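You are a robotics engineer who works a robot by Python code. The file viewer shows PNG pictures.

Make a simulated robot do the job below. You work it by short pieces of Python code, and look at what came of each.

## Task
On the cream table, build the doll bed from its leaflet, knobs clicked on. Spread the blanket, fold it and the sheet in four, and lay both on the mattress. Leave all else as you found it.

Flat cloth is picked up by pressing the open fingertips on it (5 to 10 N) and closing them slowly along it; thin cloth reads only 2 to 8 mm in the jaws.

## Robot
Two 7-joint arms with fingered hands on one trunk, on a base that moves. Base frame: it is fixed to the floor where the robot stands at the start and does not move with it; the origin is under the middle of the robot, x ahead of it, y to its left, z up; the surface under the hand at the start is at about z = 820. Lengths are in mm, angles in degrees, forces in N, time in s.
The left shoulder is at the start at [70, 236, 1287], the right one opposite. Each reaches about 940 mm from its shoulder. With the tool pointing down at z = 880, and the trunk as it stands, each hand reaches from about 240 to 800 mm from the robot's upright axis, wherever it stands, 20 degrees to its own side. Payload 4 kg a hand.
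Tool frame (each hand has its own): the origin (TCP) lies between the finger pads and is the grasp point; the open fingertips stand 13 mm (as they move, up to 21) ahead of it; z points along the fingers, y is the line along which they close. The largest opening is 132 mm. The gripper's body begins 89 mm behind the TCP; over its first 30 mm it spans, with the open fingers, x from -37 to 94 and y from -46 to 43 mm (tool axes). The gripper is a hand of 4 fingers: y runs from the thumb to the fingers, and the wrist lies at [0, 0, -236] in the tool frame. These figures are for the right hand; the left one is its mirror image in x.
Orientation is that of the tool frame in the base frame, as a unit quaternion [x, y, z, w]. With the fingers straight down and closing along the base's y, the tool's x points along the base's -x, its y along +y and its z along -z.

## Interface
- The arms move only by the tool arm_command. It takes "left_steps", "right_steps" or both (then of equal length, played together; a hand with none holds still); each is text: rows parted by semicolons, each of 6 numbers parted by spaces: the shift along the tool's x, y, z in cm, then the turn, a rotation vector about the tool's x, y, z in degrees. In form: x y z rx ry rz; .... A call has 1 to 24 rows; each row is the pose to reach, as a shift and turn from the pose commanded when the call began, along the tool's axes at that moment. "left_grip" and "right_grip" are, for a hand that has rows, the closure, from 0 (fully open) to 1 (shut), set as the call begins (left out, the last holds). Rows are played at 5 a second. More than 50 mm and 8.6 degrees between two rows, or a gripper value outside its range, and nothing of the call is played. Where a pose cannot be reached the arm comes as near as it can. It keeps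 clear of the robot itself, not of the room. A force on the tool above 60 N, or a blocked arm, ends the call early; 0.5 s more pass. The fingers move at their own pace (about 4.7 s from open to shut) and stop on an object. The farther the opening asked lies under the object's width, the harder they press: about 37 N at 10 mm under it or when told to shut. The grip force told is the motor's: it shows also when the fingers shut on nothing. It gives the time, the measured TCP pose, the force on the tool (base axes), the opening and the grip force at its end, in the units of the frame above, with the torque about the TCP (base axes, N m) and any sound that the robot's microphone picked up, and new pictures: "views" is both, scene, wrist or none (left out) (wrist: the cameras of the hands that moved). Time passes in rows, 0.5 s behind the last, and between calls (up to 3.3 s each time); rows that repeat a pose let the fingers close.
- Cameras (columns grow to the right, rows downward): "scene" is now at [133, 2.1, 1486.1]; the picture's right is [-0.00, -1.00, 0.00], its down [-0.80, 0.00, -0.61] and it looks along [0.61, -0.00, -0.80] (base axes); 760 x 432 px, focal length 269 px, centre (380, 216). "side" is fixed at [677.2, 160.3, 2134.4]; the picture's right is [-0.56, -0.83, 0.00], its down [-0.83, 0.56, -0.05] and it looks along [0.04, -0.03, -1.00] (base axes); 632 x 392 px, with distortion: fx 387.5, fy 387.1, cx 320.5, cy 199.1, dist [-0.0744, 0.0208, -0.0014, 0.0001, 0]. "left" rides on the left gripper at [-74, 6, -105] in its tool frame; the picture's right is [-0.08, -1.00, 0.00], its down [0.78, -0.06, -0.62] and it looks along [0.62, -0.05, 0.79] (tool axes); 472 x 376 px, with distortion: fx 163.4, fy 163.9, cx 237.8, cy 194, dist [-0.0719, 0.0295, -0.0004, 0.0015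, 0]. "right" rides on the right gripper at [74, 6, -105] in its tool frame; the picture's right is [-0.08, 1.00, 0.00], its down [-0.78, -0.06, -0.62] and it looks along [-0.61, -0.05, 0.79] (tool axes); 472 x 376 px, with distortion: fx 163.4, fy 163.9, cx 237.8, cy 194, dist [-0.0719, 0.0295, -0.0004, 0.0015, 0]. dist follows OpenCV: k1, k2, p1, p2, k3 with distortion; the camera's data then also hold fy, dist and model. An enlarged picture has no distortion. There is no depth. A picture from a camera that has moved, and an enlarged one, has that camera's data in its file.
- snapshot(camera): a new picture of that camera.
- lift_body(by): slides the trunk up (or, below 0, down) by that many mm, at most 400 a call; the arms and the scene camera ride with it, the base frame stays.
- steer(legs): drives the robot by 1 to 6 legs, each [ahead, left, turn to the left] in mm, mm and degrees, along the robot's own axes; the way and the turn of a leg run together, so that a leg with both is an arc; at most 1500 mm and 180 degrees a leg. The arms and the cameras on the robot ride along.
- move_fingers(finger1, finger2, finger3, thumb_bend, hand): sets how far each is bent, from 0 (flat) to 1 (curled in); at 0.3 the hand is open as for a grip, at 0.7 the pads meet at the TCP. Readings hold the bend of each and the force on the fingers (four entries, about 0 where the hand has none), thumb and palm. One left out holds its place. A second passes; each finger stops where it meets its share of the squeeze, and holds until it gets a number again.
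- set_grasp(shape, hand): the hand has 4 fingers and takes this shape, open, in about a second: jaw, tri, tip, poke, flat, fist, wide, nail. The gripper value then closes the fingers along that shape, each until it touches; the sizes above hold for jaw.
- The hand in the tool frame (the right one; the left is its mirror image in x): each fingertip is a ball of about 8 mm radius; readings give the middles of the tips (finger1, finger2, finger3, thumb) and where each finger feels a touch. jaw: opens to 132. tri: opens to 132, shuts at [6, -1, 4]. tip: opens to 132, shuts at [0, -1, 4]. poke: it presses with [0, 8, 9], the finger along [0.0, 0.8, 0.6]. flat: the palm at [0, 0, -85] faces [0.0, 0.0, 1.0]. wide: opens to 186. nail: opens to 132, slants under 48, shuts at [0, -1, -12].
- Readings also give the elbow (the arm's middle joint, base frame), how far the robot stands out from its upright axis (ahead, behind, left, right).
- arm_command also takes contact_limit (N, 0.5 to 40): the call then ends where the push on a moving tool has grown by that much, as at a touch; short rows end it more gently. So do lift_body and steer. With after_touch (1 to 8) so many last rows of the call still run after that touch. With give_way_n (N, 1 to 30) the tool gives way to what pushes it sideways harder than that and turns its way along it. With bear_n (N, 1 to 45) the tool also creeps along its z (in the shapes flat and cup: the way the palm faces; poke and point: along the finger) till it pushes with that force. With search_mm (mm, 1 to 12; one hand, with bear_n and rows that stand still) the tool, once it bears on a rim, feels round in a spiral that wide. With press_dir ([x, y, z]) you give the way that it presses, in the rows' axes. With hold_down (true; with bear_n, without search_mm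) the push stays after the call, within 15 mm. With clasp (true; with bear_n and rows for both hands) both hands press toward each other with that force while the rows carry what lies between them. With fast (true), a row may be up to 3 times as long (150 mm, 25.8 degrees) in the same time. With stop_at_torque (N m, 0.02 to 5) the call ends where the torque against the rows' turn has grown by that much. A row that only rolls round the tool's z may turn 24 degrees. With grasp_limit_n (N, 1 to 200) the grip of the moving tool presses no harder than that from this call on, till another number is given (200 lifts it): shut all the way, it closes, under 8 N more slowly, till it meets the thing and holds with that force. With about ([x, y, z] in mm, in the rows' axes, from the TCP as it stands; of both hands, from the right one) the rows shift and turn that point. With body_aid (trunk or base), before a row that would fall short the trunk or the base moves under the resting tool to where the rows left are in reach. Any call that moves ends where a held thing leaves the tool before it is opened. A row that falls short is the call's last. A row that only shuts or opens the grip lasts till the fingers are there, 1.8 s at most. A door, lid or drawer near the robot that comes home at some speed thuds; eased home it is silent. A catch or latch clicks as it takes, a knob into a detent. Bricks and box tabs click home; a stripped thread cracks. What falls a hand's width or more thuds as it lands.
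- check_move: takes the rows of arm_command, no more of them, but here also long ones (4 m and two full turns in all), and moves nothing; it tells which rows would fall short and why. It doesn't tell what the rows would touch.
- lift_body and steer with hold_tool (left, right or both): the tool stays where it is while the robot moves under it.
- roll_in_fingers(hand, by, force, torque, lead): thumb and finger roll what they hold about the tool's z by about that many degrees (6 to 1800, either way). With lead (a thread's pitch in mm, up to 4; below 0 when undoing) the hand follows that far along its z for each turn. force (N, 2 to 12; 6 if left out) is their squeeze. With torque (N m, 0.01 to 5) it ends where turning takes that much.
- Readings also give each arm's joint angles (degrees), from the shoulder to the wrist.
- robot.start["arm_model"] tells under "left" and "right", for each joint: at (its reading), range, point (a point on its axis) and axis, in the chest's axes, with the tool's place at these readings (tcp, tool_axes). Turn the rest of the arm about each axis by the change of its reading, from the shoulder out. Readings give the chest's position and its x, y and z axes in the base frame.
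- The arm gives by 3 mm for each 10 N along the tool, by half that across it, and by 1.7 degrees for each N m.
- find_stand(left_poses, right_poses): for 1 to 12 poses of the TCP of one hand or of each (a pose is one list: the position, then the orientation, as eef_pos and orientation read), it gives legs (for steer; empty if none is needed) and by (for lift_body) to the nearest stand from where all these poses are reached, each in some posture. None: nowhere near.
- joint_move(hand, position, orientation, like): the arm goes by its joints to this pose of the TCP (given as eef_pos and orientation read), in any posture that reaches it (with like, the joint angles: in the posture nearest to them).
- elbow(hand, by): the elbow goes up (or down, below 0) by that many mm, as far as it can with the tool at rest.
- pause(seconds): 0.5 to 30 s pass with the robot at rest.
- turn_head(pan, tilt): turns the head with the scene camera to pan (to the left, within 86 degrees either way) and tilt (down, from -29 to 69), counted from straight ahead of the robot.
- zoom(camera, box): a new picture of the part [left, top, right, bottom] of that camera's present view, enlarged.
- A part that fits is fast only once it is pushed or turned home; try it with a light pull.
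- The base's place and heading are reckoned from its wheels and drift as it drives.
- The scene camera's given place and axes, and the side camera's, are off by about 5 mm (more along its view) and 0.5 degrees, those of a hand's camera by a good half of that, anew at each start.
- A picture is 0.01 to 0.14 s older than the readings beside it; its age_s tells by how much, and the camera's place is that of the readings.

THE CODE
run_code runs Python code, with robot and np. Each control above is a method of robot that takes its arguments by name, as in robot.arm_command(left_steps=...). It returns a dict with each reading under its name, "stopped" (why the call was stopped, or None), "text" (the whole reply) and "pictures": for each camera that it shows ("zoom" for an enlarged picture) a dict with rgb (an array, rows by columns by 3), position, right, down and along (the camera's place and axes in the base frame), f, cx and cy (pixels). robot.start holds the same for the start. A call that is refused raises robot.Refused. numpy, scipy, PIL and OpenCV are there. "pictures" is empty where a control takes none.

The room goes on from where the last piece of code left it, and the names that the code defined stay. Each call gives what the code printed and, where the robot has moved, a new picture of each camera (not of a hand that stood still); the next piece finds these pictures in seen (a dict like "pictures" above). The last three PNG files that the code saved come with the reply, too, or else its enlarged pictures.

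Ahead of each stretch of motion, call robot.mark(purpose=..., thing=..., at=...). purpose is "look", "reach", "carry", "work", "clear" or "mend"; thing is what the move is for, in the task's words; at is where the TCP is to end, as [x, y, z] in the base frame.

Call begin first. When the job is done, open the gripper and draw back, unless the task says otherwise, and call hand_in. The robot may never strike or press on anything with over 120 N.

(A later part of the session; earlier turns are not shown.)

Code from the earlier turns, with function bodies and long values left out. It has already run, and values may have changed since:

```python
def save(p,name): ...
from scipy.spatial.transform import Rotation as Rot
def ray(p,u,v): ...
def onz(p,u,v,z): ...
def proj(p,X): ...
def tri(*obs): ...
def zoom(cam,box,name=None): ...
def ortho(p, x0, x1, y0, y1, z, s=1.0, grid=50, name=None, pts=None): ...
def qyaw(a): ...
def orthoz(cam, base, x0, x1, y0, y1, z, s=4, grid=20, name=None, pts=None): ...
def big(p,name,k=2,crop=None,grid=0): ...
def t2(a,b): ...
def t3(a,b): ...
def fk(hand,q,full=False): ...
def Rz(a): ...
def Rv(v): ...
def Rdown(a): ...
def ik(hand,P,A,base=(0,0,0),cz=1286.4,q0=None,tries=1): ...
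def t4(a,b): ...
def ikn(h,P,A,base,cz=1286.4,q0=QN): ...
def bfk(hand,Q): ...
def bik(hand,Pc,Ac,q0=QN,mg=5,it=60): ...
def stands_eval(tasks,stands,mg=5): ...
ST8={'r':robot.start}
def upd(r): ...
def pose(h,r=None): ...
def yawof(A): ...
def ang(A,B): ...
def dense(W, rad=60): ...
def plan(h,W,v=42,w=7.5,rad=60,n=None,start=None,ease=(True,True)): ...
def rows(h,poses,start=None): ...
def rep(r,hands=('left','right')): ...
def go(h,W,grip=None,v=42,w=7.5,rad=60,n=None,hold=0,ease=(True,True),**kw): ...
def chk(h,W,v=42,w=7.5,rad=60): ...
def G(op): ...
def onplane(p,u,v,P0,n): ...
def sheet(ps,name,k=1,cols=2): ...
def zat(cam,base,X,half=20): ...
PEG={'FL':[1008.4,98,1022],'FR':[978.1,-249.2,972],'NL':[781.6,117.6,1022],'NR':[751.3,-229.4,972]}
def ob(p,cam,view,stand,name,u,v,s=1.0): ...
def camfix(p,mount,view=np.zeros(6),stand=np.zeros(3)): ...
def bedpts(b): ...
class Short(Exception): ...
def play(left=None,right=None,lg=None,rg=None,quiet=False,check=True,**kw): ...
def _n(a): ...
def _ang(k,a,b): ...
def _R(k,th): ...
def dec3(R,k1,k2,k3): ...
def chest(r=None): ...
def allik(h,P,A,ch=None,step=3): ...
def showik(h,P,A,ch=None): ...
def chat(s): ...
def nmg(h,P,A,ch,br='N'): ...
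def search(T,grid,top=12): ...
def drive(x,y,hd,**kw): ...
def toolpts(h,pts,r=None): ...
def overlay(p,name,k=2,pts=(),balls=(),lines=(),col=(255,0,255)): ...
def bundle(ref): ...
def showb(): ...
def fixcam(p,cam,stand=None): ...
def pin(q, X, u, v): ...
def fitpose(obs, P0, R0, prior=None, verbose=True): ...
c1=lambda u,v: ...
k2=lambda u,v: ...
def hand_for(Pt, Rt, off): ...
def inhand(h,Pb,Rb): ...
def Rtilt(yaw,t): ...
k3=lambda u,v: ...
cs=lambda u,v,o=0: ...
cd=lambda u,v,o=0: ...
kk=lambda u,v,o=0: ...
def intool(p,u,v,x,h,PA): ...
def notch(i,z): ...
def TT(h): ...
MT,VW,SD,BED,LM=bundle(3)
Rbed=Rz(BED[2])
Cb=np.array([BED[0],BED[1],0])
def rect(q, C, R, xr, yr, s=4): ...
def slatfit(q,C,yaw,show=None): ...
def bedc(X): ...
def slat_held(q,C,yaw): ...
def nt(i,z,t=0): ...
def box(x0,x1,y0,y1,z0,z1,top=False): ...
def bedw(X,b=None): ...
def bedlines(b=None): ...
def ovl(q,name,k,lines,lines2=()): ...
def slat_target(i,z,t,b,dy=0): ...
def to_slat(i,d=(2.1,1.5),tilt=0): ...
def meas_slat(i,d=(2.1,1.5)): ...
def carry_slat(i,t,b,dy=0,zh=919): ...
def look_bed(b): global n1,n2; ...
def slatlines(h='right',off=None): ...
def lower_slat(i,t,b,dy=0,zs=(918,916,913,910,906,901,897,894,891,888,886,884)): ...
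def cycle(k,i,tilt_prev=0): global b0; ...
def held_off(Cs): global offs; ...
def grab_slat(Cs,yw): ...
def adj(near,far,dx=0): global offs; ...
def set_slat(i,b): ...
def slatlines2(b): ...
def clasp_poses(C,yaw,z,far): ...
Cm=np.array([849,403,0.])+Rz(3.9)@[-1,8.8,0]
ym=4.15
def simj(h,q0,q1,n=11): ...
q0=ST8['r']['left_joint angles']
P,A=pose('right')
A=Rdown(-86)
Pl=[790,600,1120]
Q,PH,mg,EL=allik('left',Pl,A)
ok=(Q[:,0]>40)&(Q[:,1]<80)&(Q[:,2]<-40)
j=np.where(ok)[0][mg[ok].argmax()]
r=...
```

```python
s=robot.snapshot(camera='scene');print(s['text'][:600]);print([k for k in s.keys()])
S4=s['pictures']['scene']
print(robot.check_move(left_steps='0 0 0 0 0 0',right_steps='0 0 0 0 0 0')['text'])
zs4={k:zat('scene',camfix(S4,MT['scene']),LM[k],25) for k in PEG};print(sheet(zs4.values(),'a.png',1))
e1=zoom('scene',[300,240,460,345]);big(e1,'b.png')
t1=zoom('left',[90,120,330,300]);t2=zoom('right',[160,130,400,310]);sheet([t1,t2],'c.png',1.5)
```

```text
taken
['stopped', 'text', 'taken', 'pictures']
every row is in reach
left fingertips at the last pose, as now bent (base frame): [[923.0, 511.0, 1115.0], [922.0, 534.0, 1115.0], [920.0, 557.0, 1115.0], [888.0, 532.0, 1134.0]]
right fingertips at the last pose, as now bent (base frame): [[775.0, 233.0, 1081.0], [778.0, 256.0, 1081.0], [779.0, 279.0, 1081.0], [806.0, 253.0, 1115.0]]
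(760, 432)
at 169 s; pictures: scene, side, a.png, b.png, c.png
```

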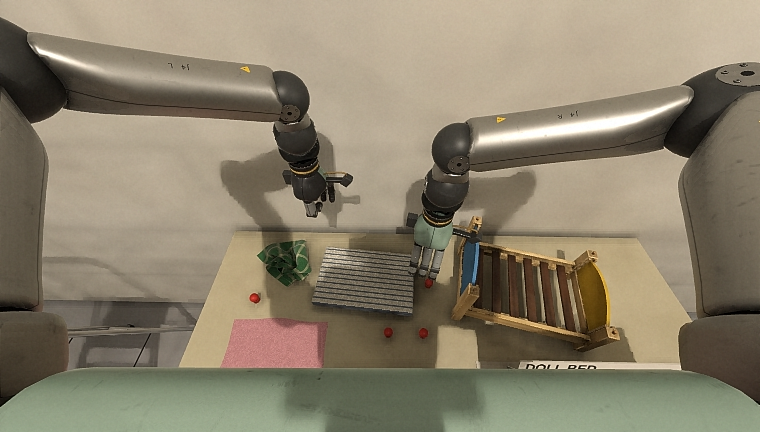

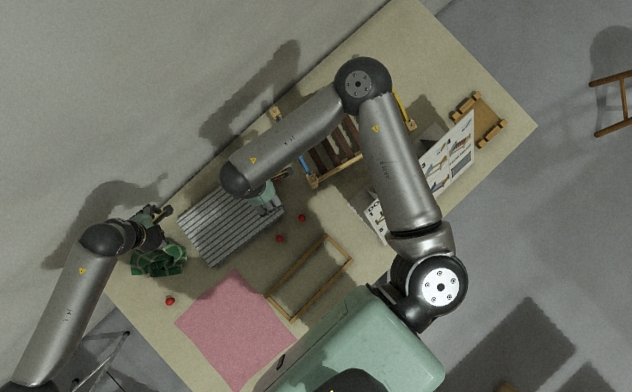

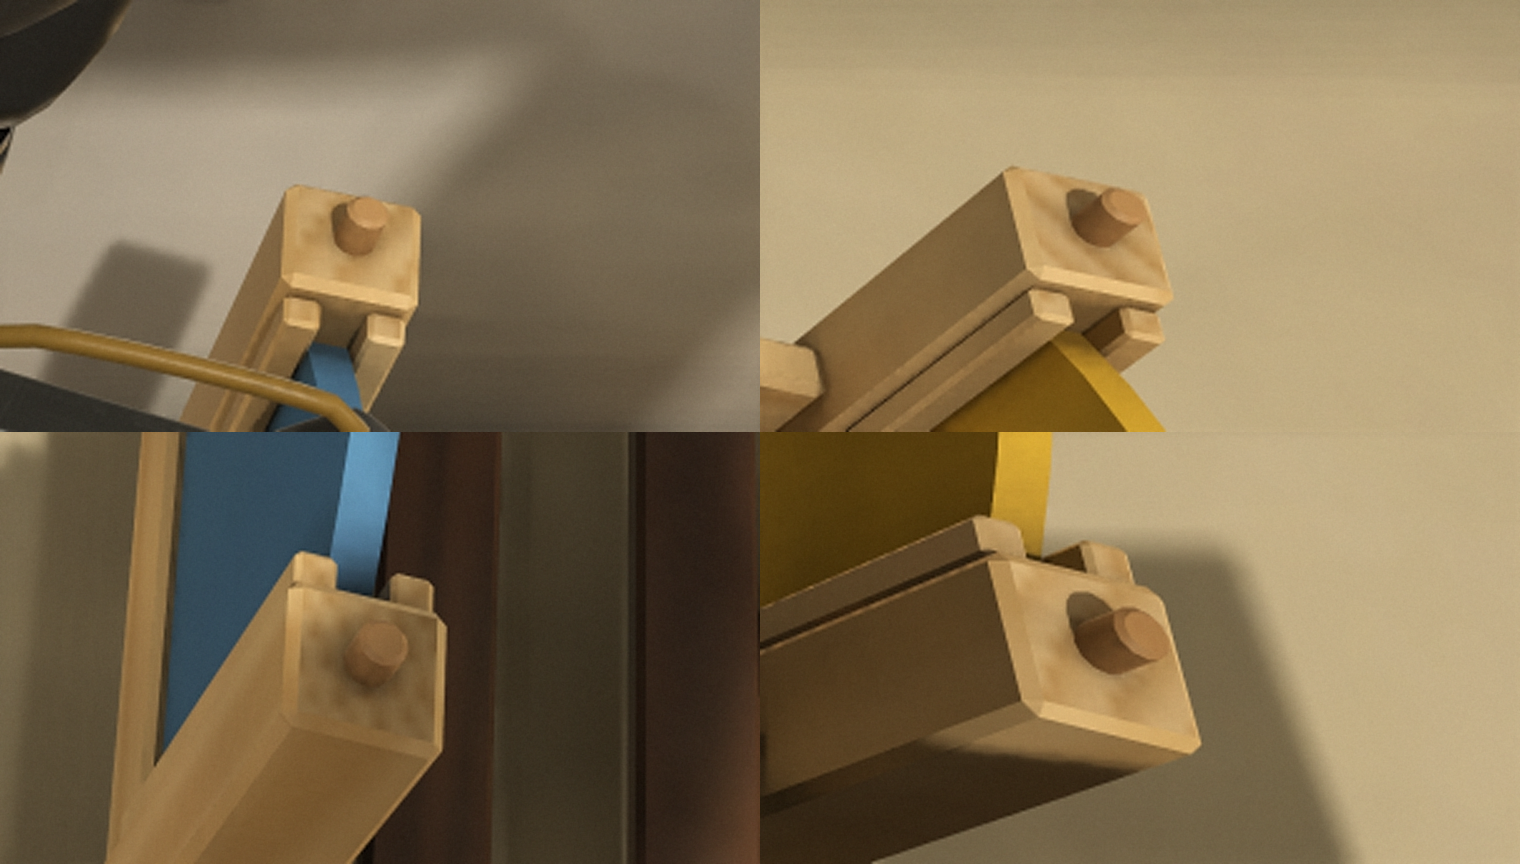

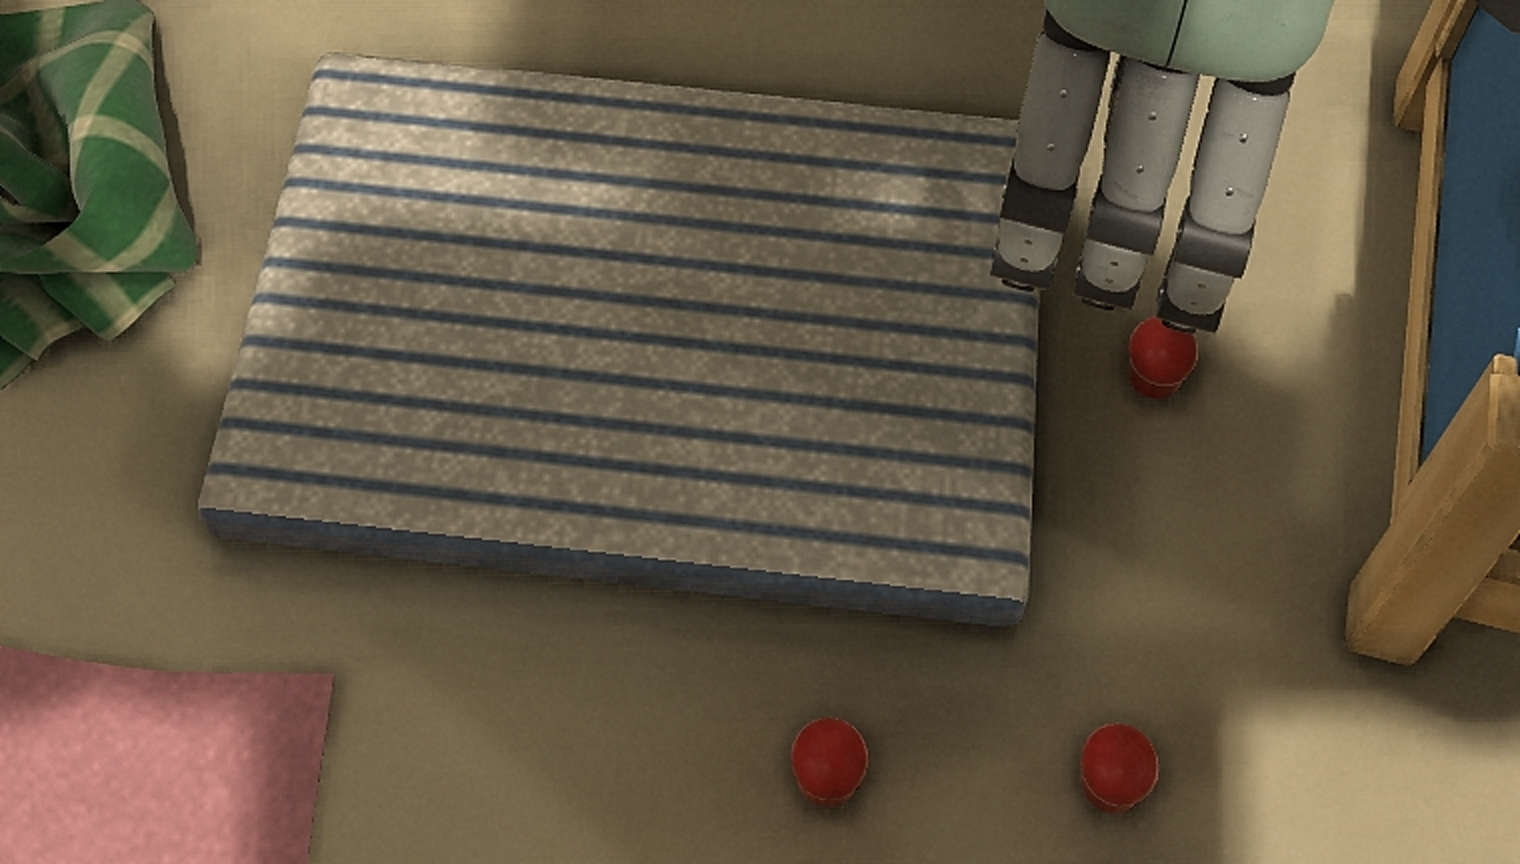

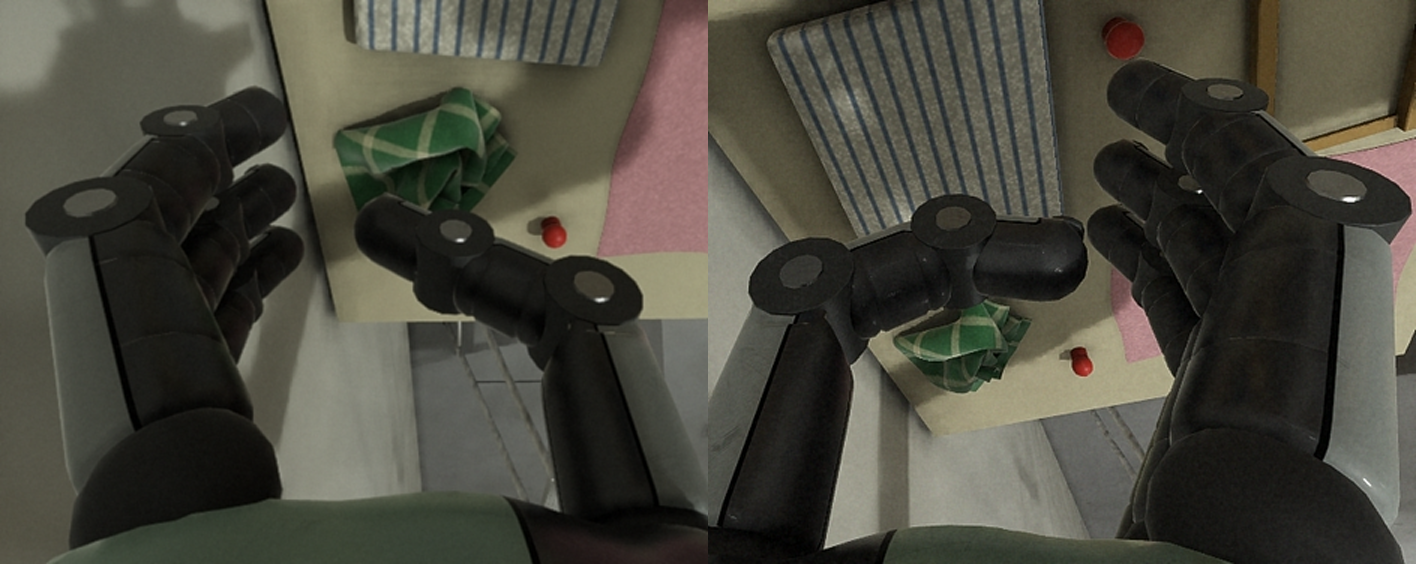

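```python
def regstand(n,zs,pix,extra=()):
    global MT,VW,SD,BED,LM,Rbed,Cb
    old=SD[0].copy()
    for k,(u,v) in pix.items(): ob(zs[k],'scene','S%d'%n,n,k,u,v)
    for p,nm,u,v in extra: ob(p,'scene','S%d'%n,n,nm,u,v)
    MT,VW,SD,BED,LM=bundle(n);Rbed=Rz(BED[2]);Cb=np.array([BED[0],BED[1],0])
    with np.printoptions(precision=2): print({k:v for k,v in SD.items()},BED,MT['scene'],VW['S%d'%n])
def fromstand(n,X):
    s=SD[n];c0=np.array([600,0,0]);return Rz(s[2])@(np.array(X,float)-c0)+c0+[s[0],s[1],0]
regstand(4,zs4,{'FL':(367,213),'FR':(1124-760,205),'NL':(381,641-432),'NR':(1141-760,631-432)},[(e1,'ka',*k2(830,759)),(e1,'kb',*k2(1120,764)),(e1,'kc',*k2(1163,351))])
Cm4=fromstand(3,Cm);ym4=ym+SD[3][2];Rm=Rz(ym4);print(Cm4,ym4)
def mlines(C,R,z0=820,z1=842): return [(np.array([C[0],C[1],0])+R@a,np.array([C[0],C[1],0])+R@b) for a,b in box(-101.5,101.5,-155.5,155.5,z0+4,z1-4)]
ovl(fixcam(e1,'scene'),'a.png',2,mlines(Cm4,Rm))
def both(WL,WR,v=42,w=7.5,rad=60,n=None,**kw):
    n=n or max(len(plan('left',WL,v,w,rad)),len(plan('right',WR,v,w,rad)))
    return play(left=plan('left',WL,v,w,rad,n),right=plan('right',WR,v,w,rad,n),**kw)
AL=Rdown(ym4-90);AR=Rdown(ym4+90)
HL=Cm4+Rm@[68,0,0];HR=Cm4+Rm@[-68,0,0]
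robot.mark(purpose='reach',thing='mattress',at=(Cm4+[0,0,838]).tolist())
r=both([(HL+Rm@[0,60,1060],AL),(HL+[0,0,950],AL),(HL+[0,0,880],AL)],[(HR+Rm@[-10,-80,1050],AR),(HR+[0,0,950],AR),(HR+[0,0,880],AR)],v=38,rad=40)
for h in ('left','right'): print(r[h+'_fingertips'],r[h+'_bend'])
def tipballs(h): return [(t,8.5) for t in toolpts(h,ST8['r'][h+'_fingertips'])]
ql=fixcam(zoom('left',[60,0,400,300]),'left');qr=fixcam(zoom('right',[70,0,410,300]),'right')
ovl(ql,'b.png',2,mlines(Cm4,Rm));ovl(qr,'c.png',2,mlines(Cm4,Rm))
```

```text
cost 53.149921688132494 n 274 max 2.423639883902759
{0: array([6.22, 3.8 , 0.98]), 1: array([2.86, 4.09, 0.68]), 2: array([3.65, 3.74, 0.67]), 3: array([ 0.75, -0.18,  0.08]), 4: array([0., 0., 0.])} [ 886.28  -61.95   -3.85  225.84  345.89 1031.    981.06] [ -1.22   4.12 -13.29   0.15   0.1   -0.51] [-0.18 -0.16  0.06  0.01 -0.   -0.03]
[847.6 411.9   0. ] 4.226823185694756
left P [916.4 416.4 879.5] yaw -85.9 z-axis [0.002, -0.004, -1.0] F [-0.3, 0.5, 0.4] T [-0.09, -0.04, 0.01] gap 37.0 grip 0.2 q [76, 1, -122, 57, -56, 4, 145] elb [726.1, 563.8, 1351.8]
right P [780.  406.9 879.6] yaw 94.2 z-axis [0.001, -0.001, -1.0] F [0.2, 0.0, -0.2] T [0.01, 0.04, 0.0] gap 40.7 grip 0.0 q [77, -5, -124, 79, -56, -7, 2] elb [795.8, 176.0, 1356.9]
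t 171.8 stopped: None | left joints allow a turn about the tool's z of: [10.0, -110.0] | right joints allow a turn about the tool's z of: [0.0, -190.0]
[[-22.3, 50.6, 4.6], [-0.5, 50.4, 4.7], [22.6, 51.4, 4.5], [0.8, 24.4, -33.0]] [0.44, 0.44, 0.44, 1.0]
[[23.0, 51.6, 5.0], [-0.6, 50.0, 4.8], [-23.3, 50.5, 5.0], [-0.1, 21.6, -36.9]] [0.44, 0.44, 0.44, 0.96]
at 172 s; pictures: scene, right, left, side, a.png, b.png, c.png
```

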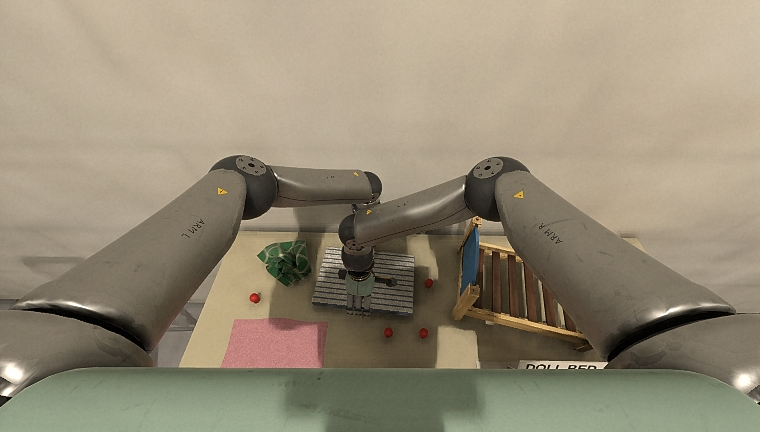

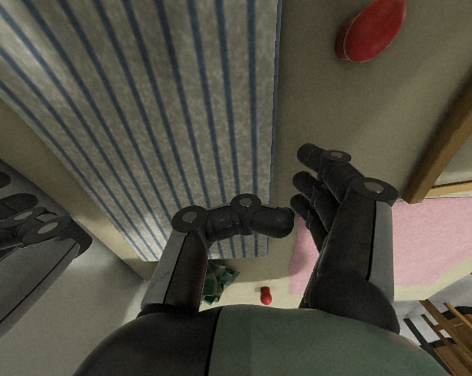

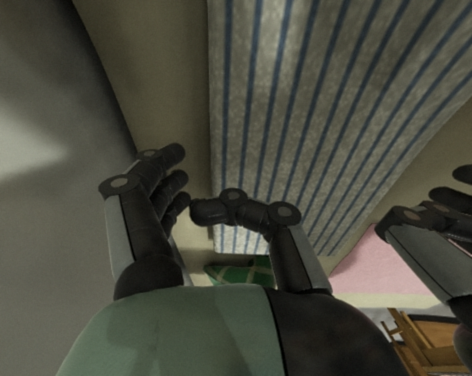

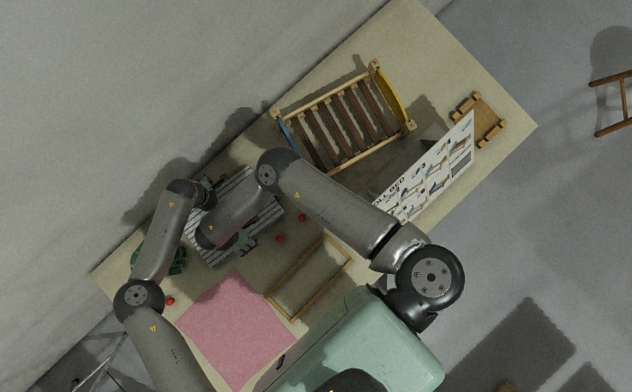

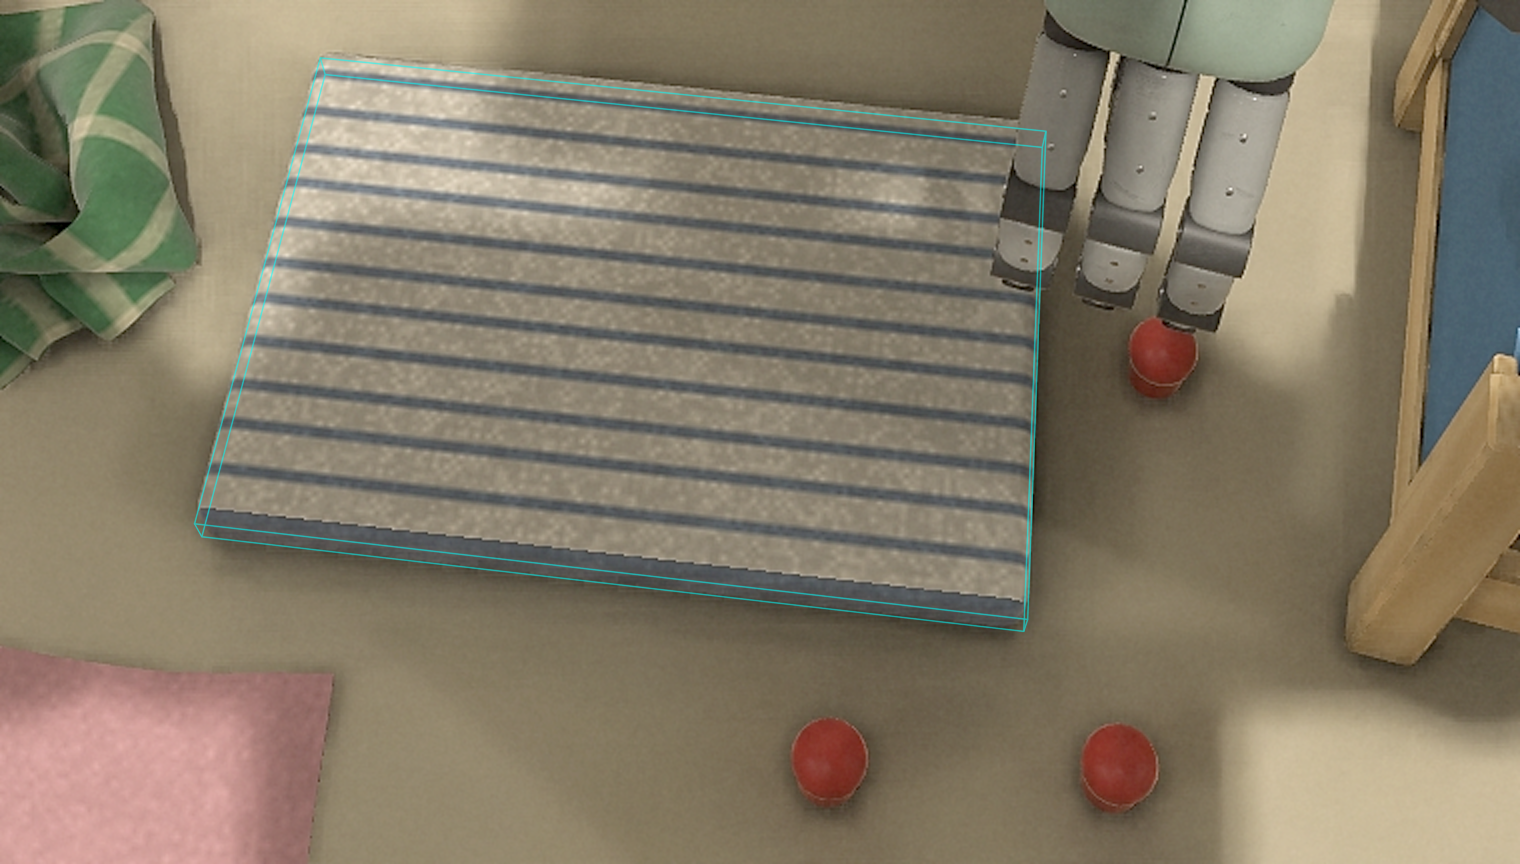

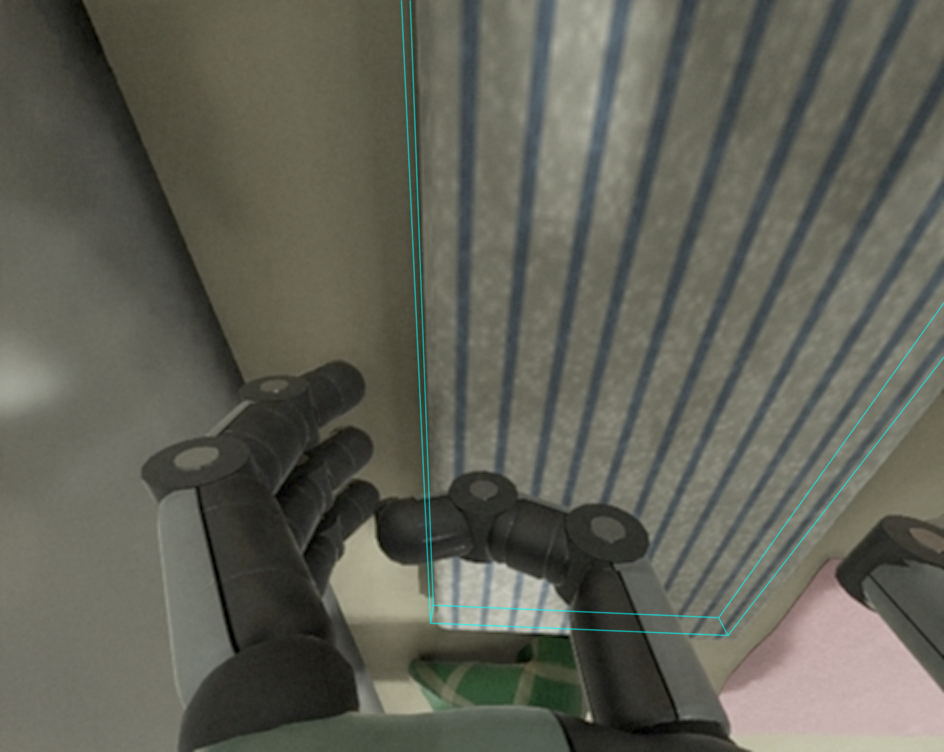

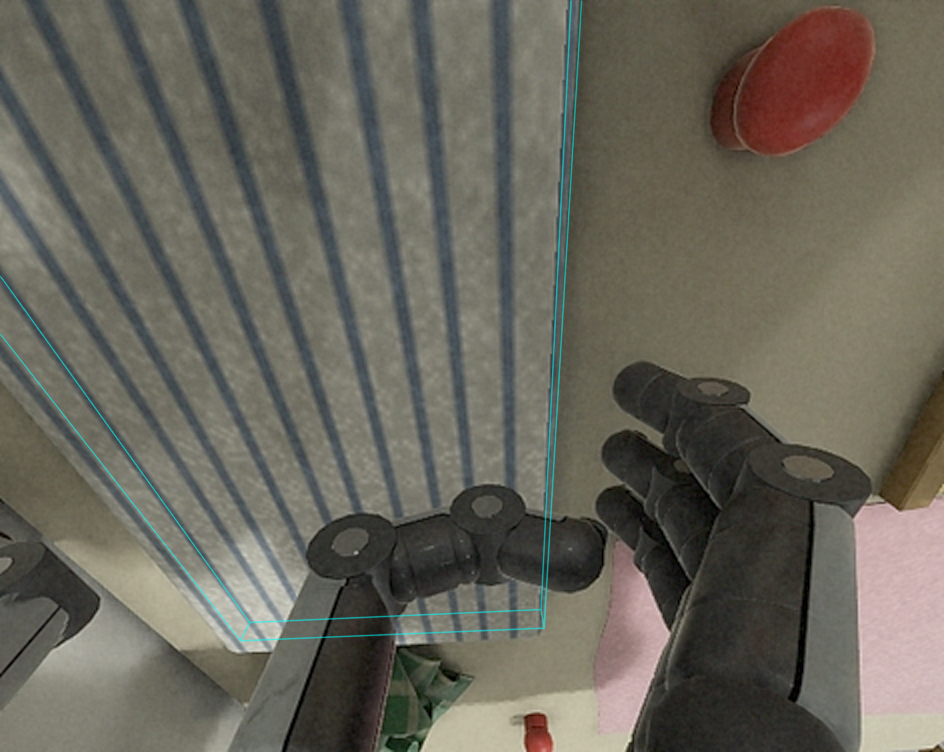

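```python
TL=Cm4+Rm@[62,0,841.5];TR=Cm4+Rm@[-64,0,841.5]
r=both([(TL+Rm@[3,0,18],AL),(TL,AL)],[(TR+Rm@[-3,0,18],AR),(TR,AR)],v=14,rad=10,contact_limit=4)
assert r['stopped'] is None
def mid_about():
    PL,_=pose('left');PR,A=pose('right');return (A.T@((PL+PR)/2-[0,0,5]-PR)).round(1).tolist()
robot.mark(purpose='reach',thing='mattress',at=(Cm4+[0,0,841]).tolist())
r=play(left=[pose('left')]*7,right=[pose('right')]*7,bear_n=8,clasp=True,about=mid_about(),check=False)
for h in ('left','right'): print(r[h+'_fingertips'],r[h+'_finger forces'])
ql=fixcam(zoom('left',[60,0,400,300]),'left');qr=fixcam(zoom('right',[70,0,410,300]),'right');sheet([ql,qr],'a.png',1.5)
big(zoom('scene',[300,240,460,345]),'b.png')
```

```text
left P [908.8 416.2 841.1] yaw -86.0 z-axis [-0.0, 0.003, -1.0] F [0.0, 0.3, 0.5] T [-0.06, 0.01, 0.0] gap 35.9 grip 0.0 q [61, 2, -96, 44, -64, -16, 124] elb [695.9, 558.7, 1280.9]
right P [784.6 407.  841.5] yaw 94.2 z-axis [0.001, -0.001, -1.0] F [0.0, -0.1, -0.2] T [0.02, 0.01, 0.0] gap 41.4 grip 0.0 q [71, -6, -123, 71, -55, -9, -5] elb [782.0, 178.1, 1322.0]
t 174.7 stopped: None | left joints allow a turn about the tool's z of: [0.0, -110.0] | right joints allow a turn about the tool's z of: [0.0, -180.0]
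left P [898.4 421.9 844.8] yaw -85.1 z-axis [0.01, 0.007, -1.0] F [5.6, 0.5, 0.2] T [-0.04, -0.03, 0.01] gap 37.3 grip 3.0 q [61, 5, -95, 51, -65, -19, 127] elb [692.1, 581.0, 1279.0]
right P [790.1 409.8 838.1] yaw 94.9 z-axis [-0.015, -0.002, -1.0] F [-5.8, -0.6, 0.0] T [0.03, 0.02, 0.02] gap 39.1 grip 2.4 q [70, -6, -123, 68, -54, -6, -7] elb [779.8, 183.0, 1320.1]
t 176.6 stopped: None | left_mean force: [1.36, 0.23, 0.24] | left_touch: [[-22.3, 44.2, 5.6], [-0.3, 44.9, 5.9], [22.8, 45.4, 6.5], -] | right_mean force: [-1.62, -0.28, 0.3] | right_touch: [[22.4, 43.9, 4.3], [0.3, 44.9, 4.4], [-23.6, 44.6, 4.7], -] | left joints allow a turn about the tool's z of: [330.0, -100.0] | right joints allow a turn about the tool's z of: [270.0, -180.0] | the left forearm leant on something, up to 51 N | hardest press of base, trunk or arm so far: 51 N
[[-23.3, 51.8, 6.4], [-0.4, 52.3, 6.3], [22.7, 52.2, 6.1], [-0.5, 23.8, -31.9]] [2.2, 1.9, 1.6, 0.0, 0.1, 0.0]
[[23.7, 51.5, 3.7], [0.2, 51.1, 3.6], [-23.3, 50.5, 5.0], [0.3, 23.6, -35.0]] [1.7, 1.4, 2.2, 0.0, 0.1, 0.0]
at 177 s; hardest press of base, trunk or arm so far: 51 N; pictures: scene, right, left, side, a.png, b.png
```

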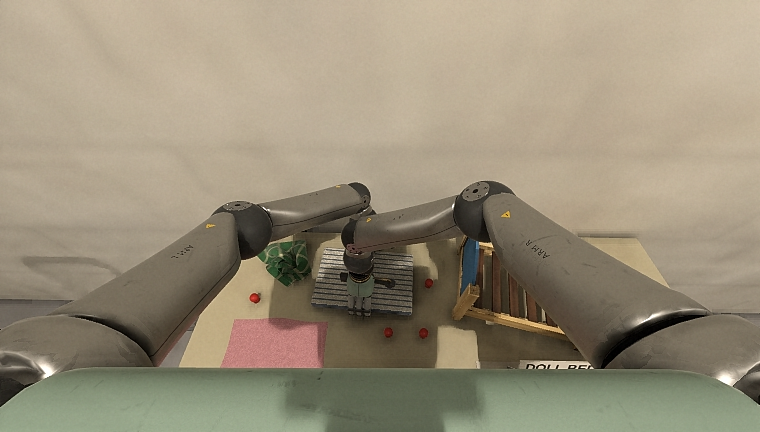

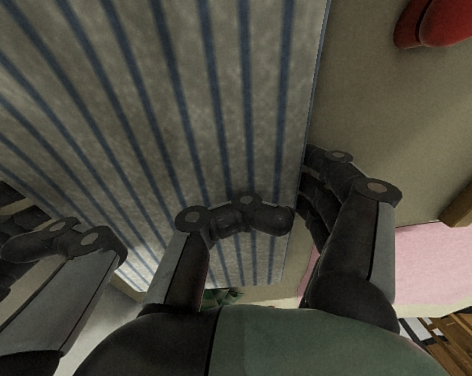

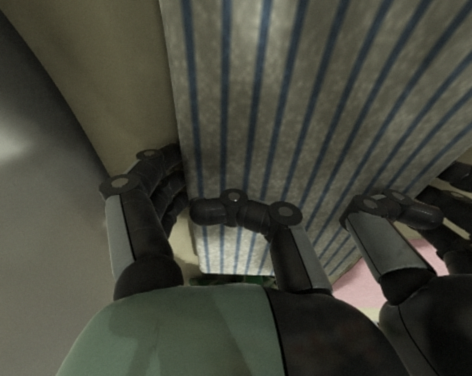

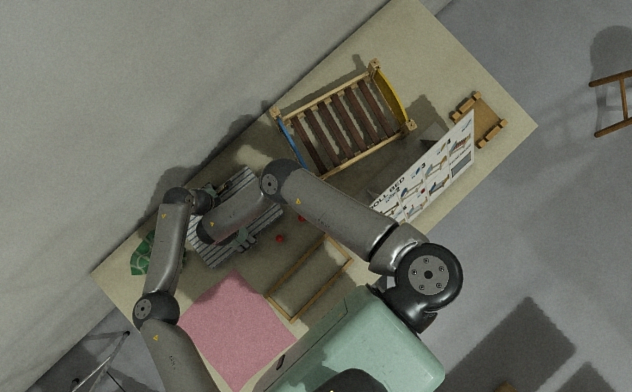

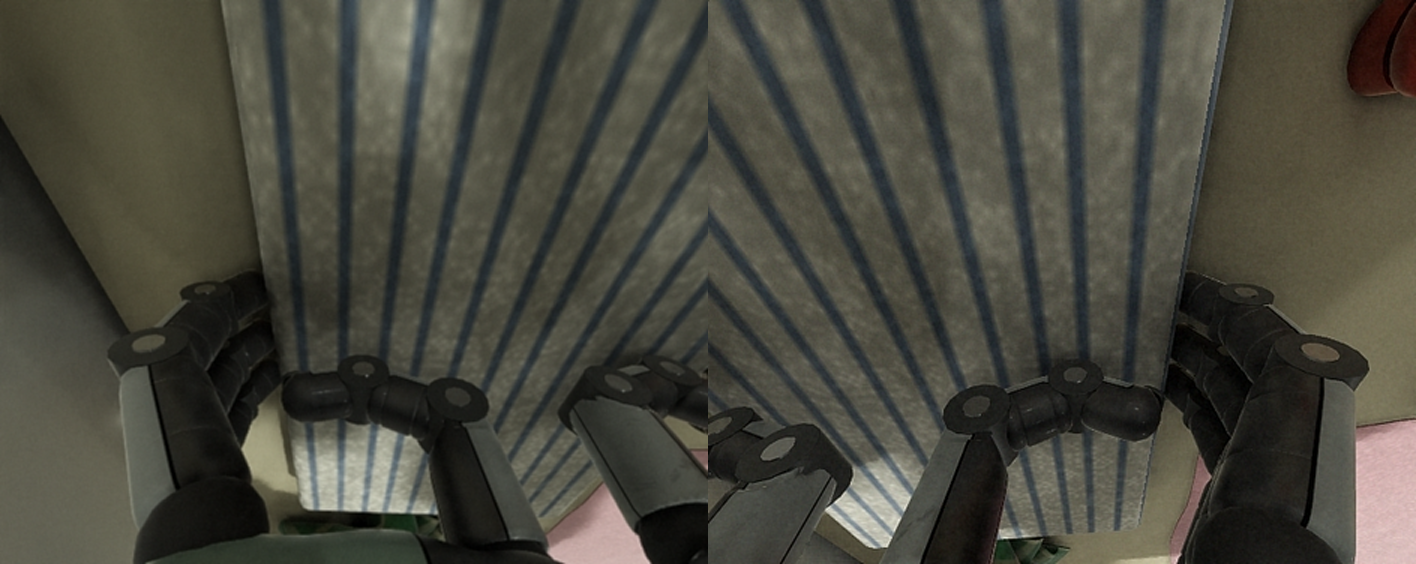

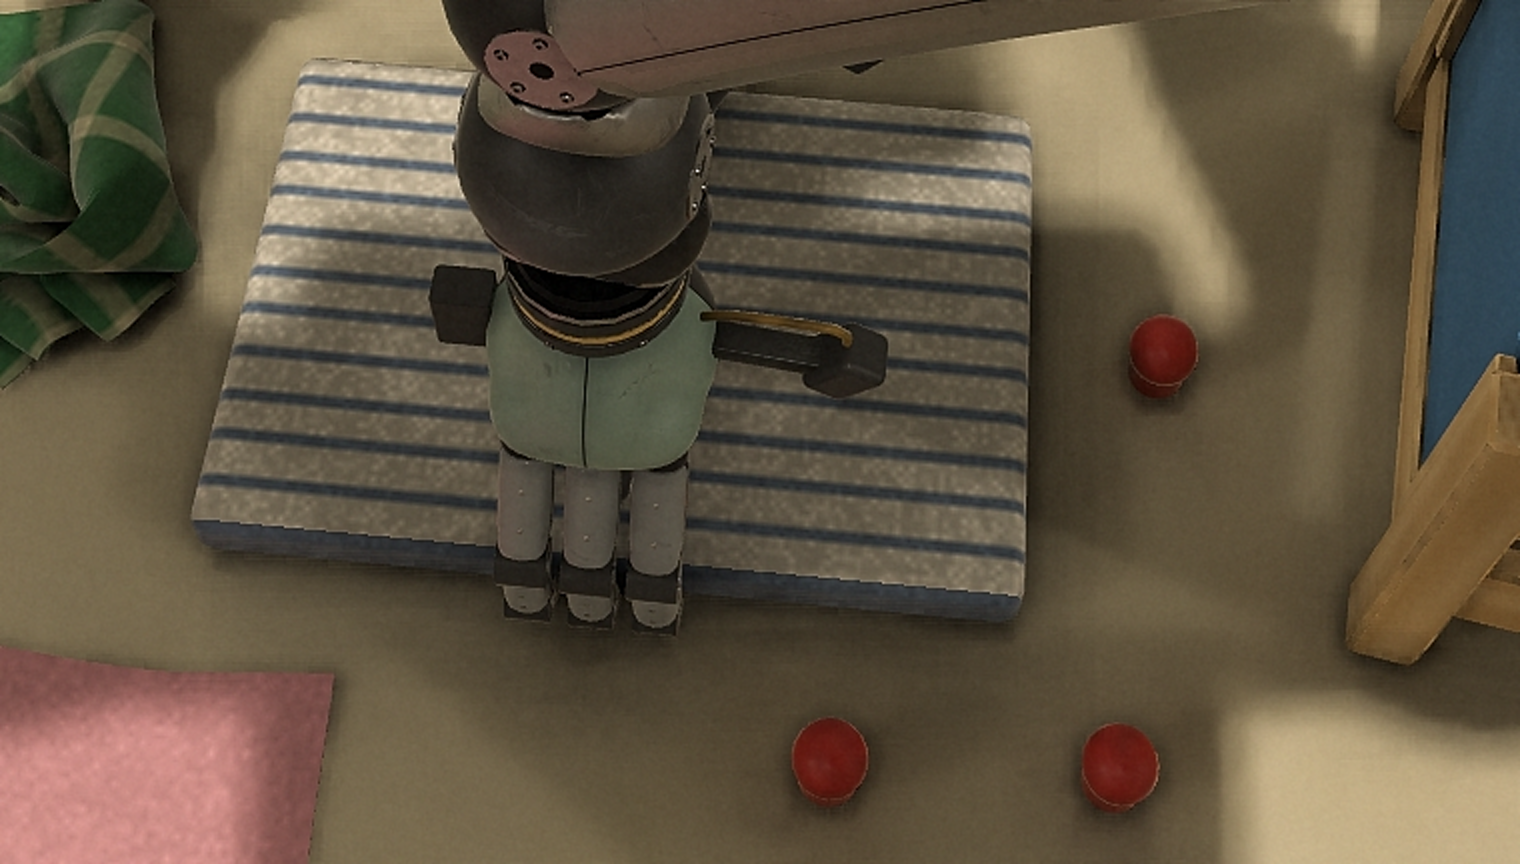

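```python
robot.mark(purpose='mend',thing='mattress',at=(Cm4+[0,0,846]).tolist())
tip=np.array([0,51,5.]);CMD={'left':(np.array([897,415.6,841.1]),AL),'right':(np.array([792,407.6,841.5]),AR)};a={}
for h,t,out in (('left',6,7),('right',8,7)):
    P0,A0=CMD[h];ps=[]
    for f in (0.3,0.7,1.0,1.0):
        A=A0@Rv([t*f,0,0]);ps.append((P0+A0@(tip+[0,out*min(1,f*1.5),0])-A@tip,A))
    a[h+'_steps']=rows(h,ps,start=CMD[h])
print(robot.check_move(**a)['text'])
r=upd(robot.arm_command(**a));rep(r)
for h in ('left','right'): print(h,toolpts(h,r[h+'_fingertips']))
big(zoom('side',[140,140,320,290]),'a.png')
ql=fixcam(zoom('left',[60,0,400,300]),'left');qr=fixcam(zoom('right',[70,0,410,300]),'right');sheet([ql,qr],'b.png',1.5)
```

```text
every row is in reach
left fingertips at the last pose, as now bent (base frame): [[950.0, 397.0, 836.0], [949.0, 420.0, 836.0], [947.0, 443.0, 836.0], [925.0, 418.0, 876.0]]
right fingertips at the last pose, as now bent (base frame): [[747.0, 382.0, 838.0], [746.0, 405.0, 838.0], [744.0, 428.0, 837.0], [768.0, 406.0, 880.0]]
left P [903.1 416.5 847.6] yaw -85.5 z-axis [-0.093, -0.004, -0.996] F [9.0, 0.8, 0.6] T [-0.03, -0.07, 0.0] gap 35.6 grip 4.3 q [62, -3, -95, 33, -69, -10, 120] elb [702.0, 528.9, 1286.9]
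right P [789.5 408.2 847.6] yaw 94.4 z-axis [0.127, 0.011, -0.992] F [-8.4, -1.2, -1.0] T [0.05, 0.13, 0.01] gap 39.6 grip 3.8 q [72, -5, -124, 76, -54, -18, 0] elb [783.9, 177.0, 1326.0]
t 177.9 stopped: None | left_touch: [[-23.3, 42.4, 5.8], [-0.7, 43.4, 5.1], [22.5, 42.8, 4.8], -] | right_touch: [[23.0, 44.9, 7.5], [0.1, 44.9, 5.9], [-22.8, 43.9, 6.1], -] | left joints allow a turn about the tool's z of: [330.0, -120.0] | right joints allow a turn about the tool's z of: [330.0, -190.0] | the left forearm leant on something, up to 45 N | hardest press of base, trunk or arm so far: 51 N
left [[953.3 397.4 838.3]
 [951.6 420.2 838.4]
 [949.7 443.  838.6]
 [929.7 418.  877.1]]
right [[741.9 381.8 835.7]
 [740.5 404.4 835.5]
 [738.7 427.6 835.4]
 [762.9 406.  878.9]]
at 178 s; hardest press of base, trunk or arm so far: 51 N; pictures: scene, right, left, side, a.png, b.png
```

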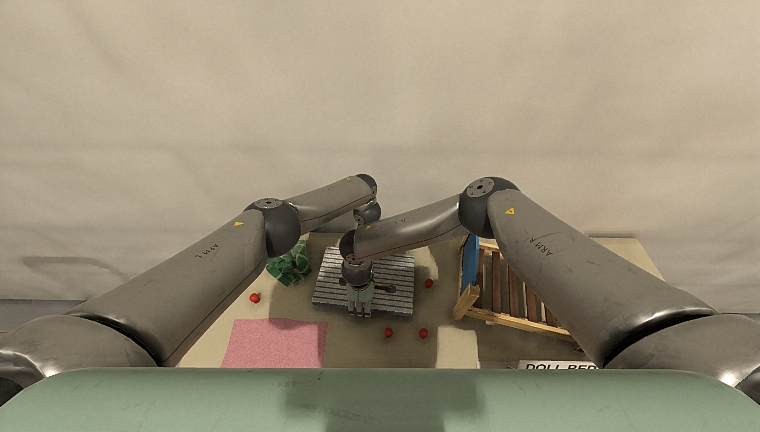

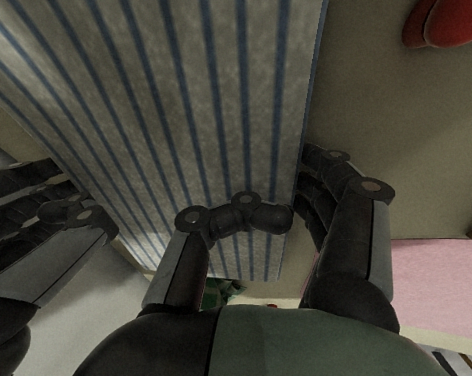

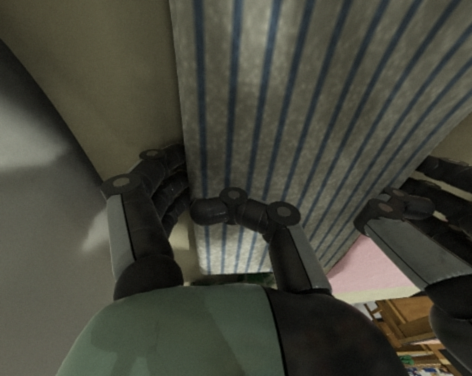

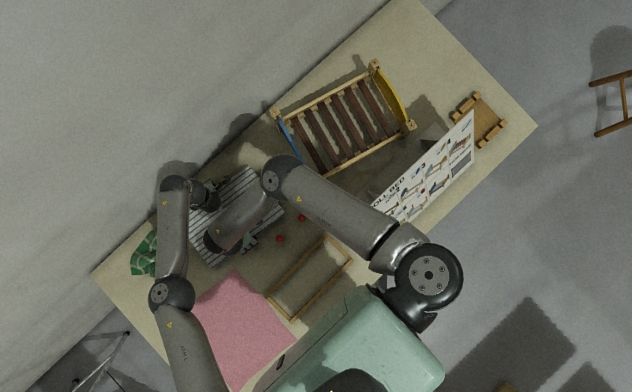

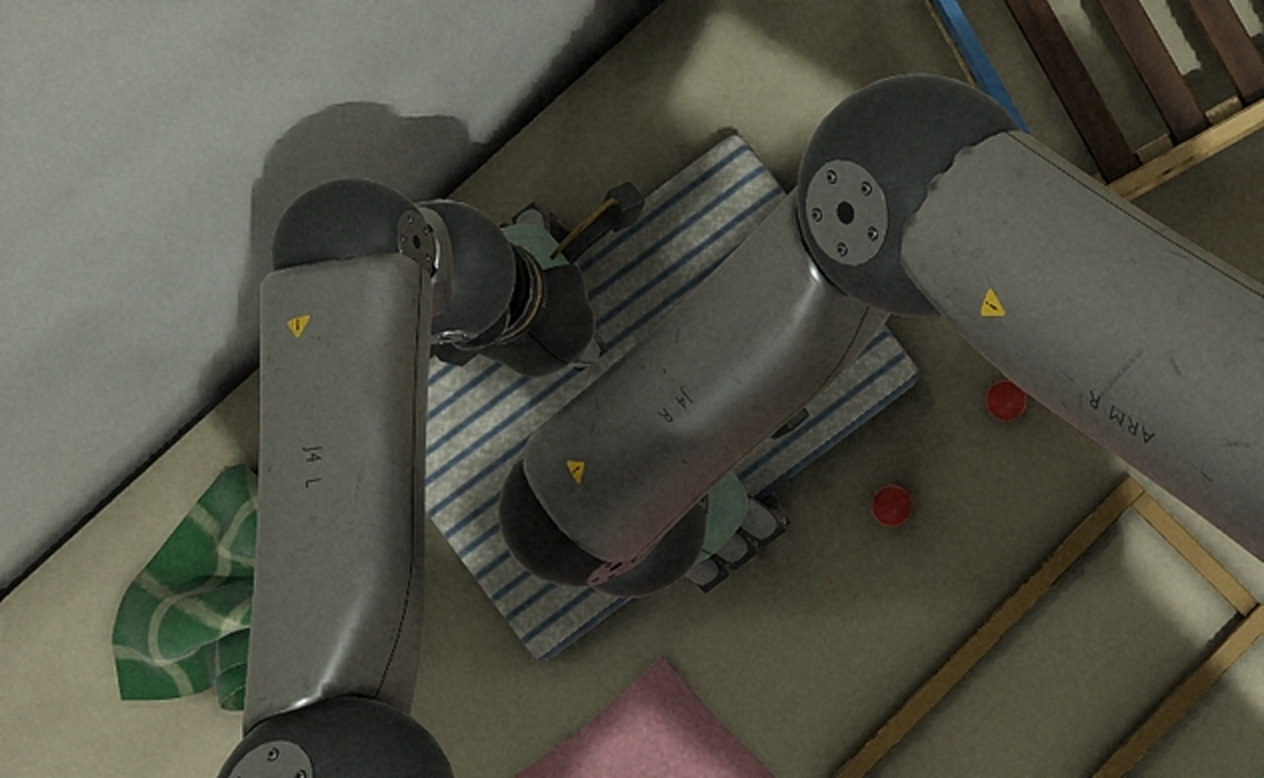

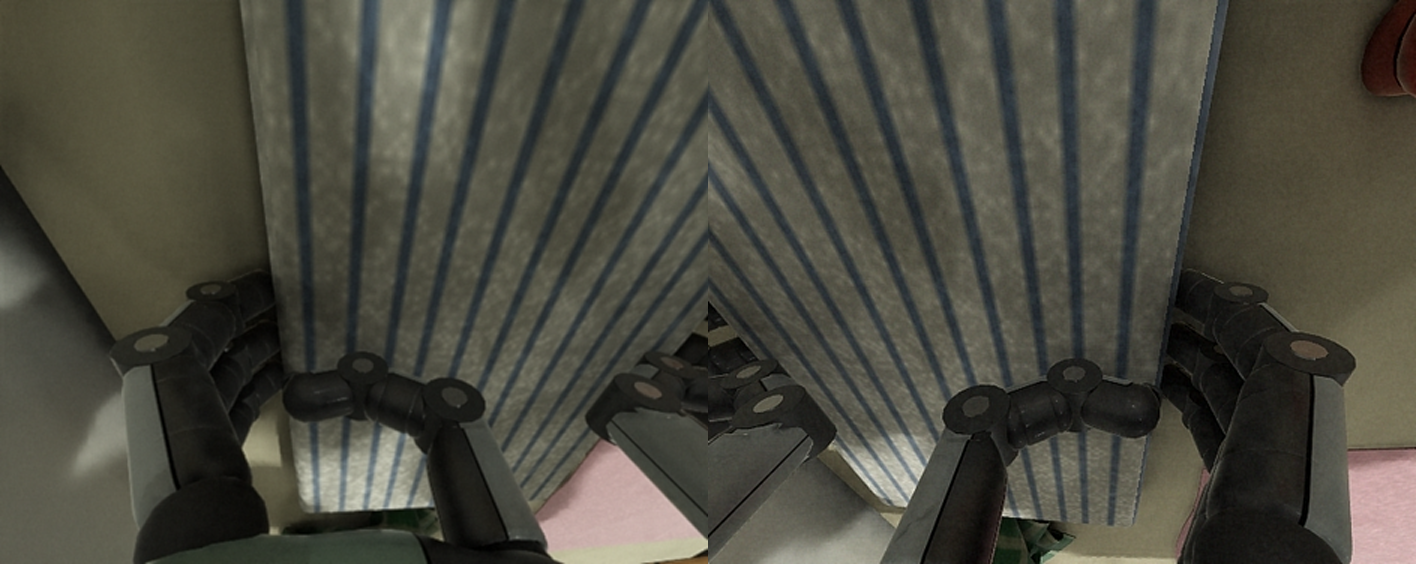

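```python
def segd(a0,a1,b0,b1):
    t=np.linspace(0,1,30)[:,None];return np.linalg.norm((a0+(a1-a0)*t)[:,None]-(b0+(b1-b0)*t)[None],axis=2).min()
def armgap(r=None):
    r=r or ST8['r'];c,B=chest(r);ch={}
    for h in ('left','right'):
        P,A,pts=fk(h,r[h+'_joint angles'],True);ch[h]=[B@p+c for p in (pts[3],pts[4],pts[5],P-A[:,2]*100)]
    return round(min(segd(ch['left'][i],ch['left'][i+1],ch['right'][j],ch['right'][j+1]) for i in range(3) for j in range(3)))
print('axis gap now',armgap())
def carry2(ds,**kw):
    PL,A1=pose('left');PR,A2=pose('right')
    return play(left=[(PL+d,A1) for d in ds],right=[(PR+d,A2) for d in ds],**kw)
robot.mark(purpose='carry',thing='mattress',at=[886,-62,925])
ds=[np.array([0,0,z],float) for z in (4,12,26,48,76,106,136,166,194,216,229,234)]
r=carry2(ds,bear_n=8,clasp=True,about=mid_about())
print('axis gap',armgap())
for h in ('left','right'): print(h,toolpts(h,r[h+'_fingertips'])[1],r[h+'_finger forces'])
ql=fixcam(zoom('left',[60,0,400,300]),'left');qr=fixcam(zoom('right',[70,0,410,300]),'right');sheet([ql,qr],'b.png',1.5)
```

```text
axis gap now 108
left P [ 904.3  416.3 1082.2] yaw -85.4 z-axis [-0.099, -0.001, -0.995] F [8.3, 0.7, 0.3] T [0.0, -0.02, -0.01] gap 34.7 grip 3.5 q [89, 9, -98, 73, -85, 6, 148] elb [730.9, 613.0, 1439.1]
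right P [ 788.6  408.2 1081.9] yaw 94.4 z-axis [0.129, 0.013, -0.991] F [-7.5, -1.2, -0.9] T [0.1, 0.15, 0.0] gap 38.9 grip 3.8 q [94, 2, -104, 103, -78, -7, 17] elb [819.0, 141.1, 1465.0]
t 180.8 stopped: None | left_touch: [[-22.9, 42.0, 5.4], [-0.6, 42.1, 5.6], [22.8, 41.0, 4.9], -] | right_touch: [[22.8, 43.7, 7.8], [0.5, 43.7, 6.9], [-22.3, 42.8, 6.0], -] | left joints allow a turn about the tool's z of: [340.0, -20.0] | right joints allow a turn about the tool's z of: [150.0, -200.0] | hardest press of base, trunk or arm so far: 51 N
axis gap 129
left [ 951.5  420.1 1072.8] [2.4, 2.3, 3.1, 0.0, 0.1, 0.0]
right [ 740.3  404.2 1068.9] [2.4, 2.9, 2.6, 0.0, 0.1, 0.0]
at 181 s; hardest press of base, trunk or arm so far: 51 N; pictures: scene, right, left, side, b.png
```

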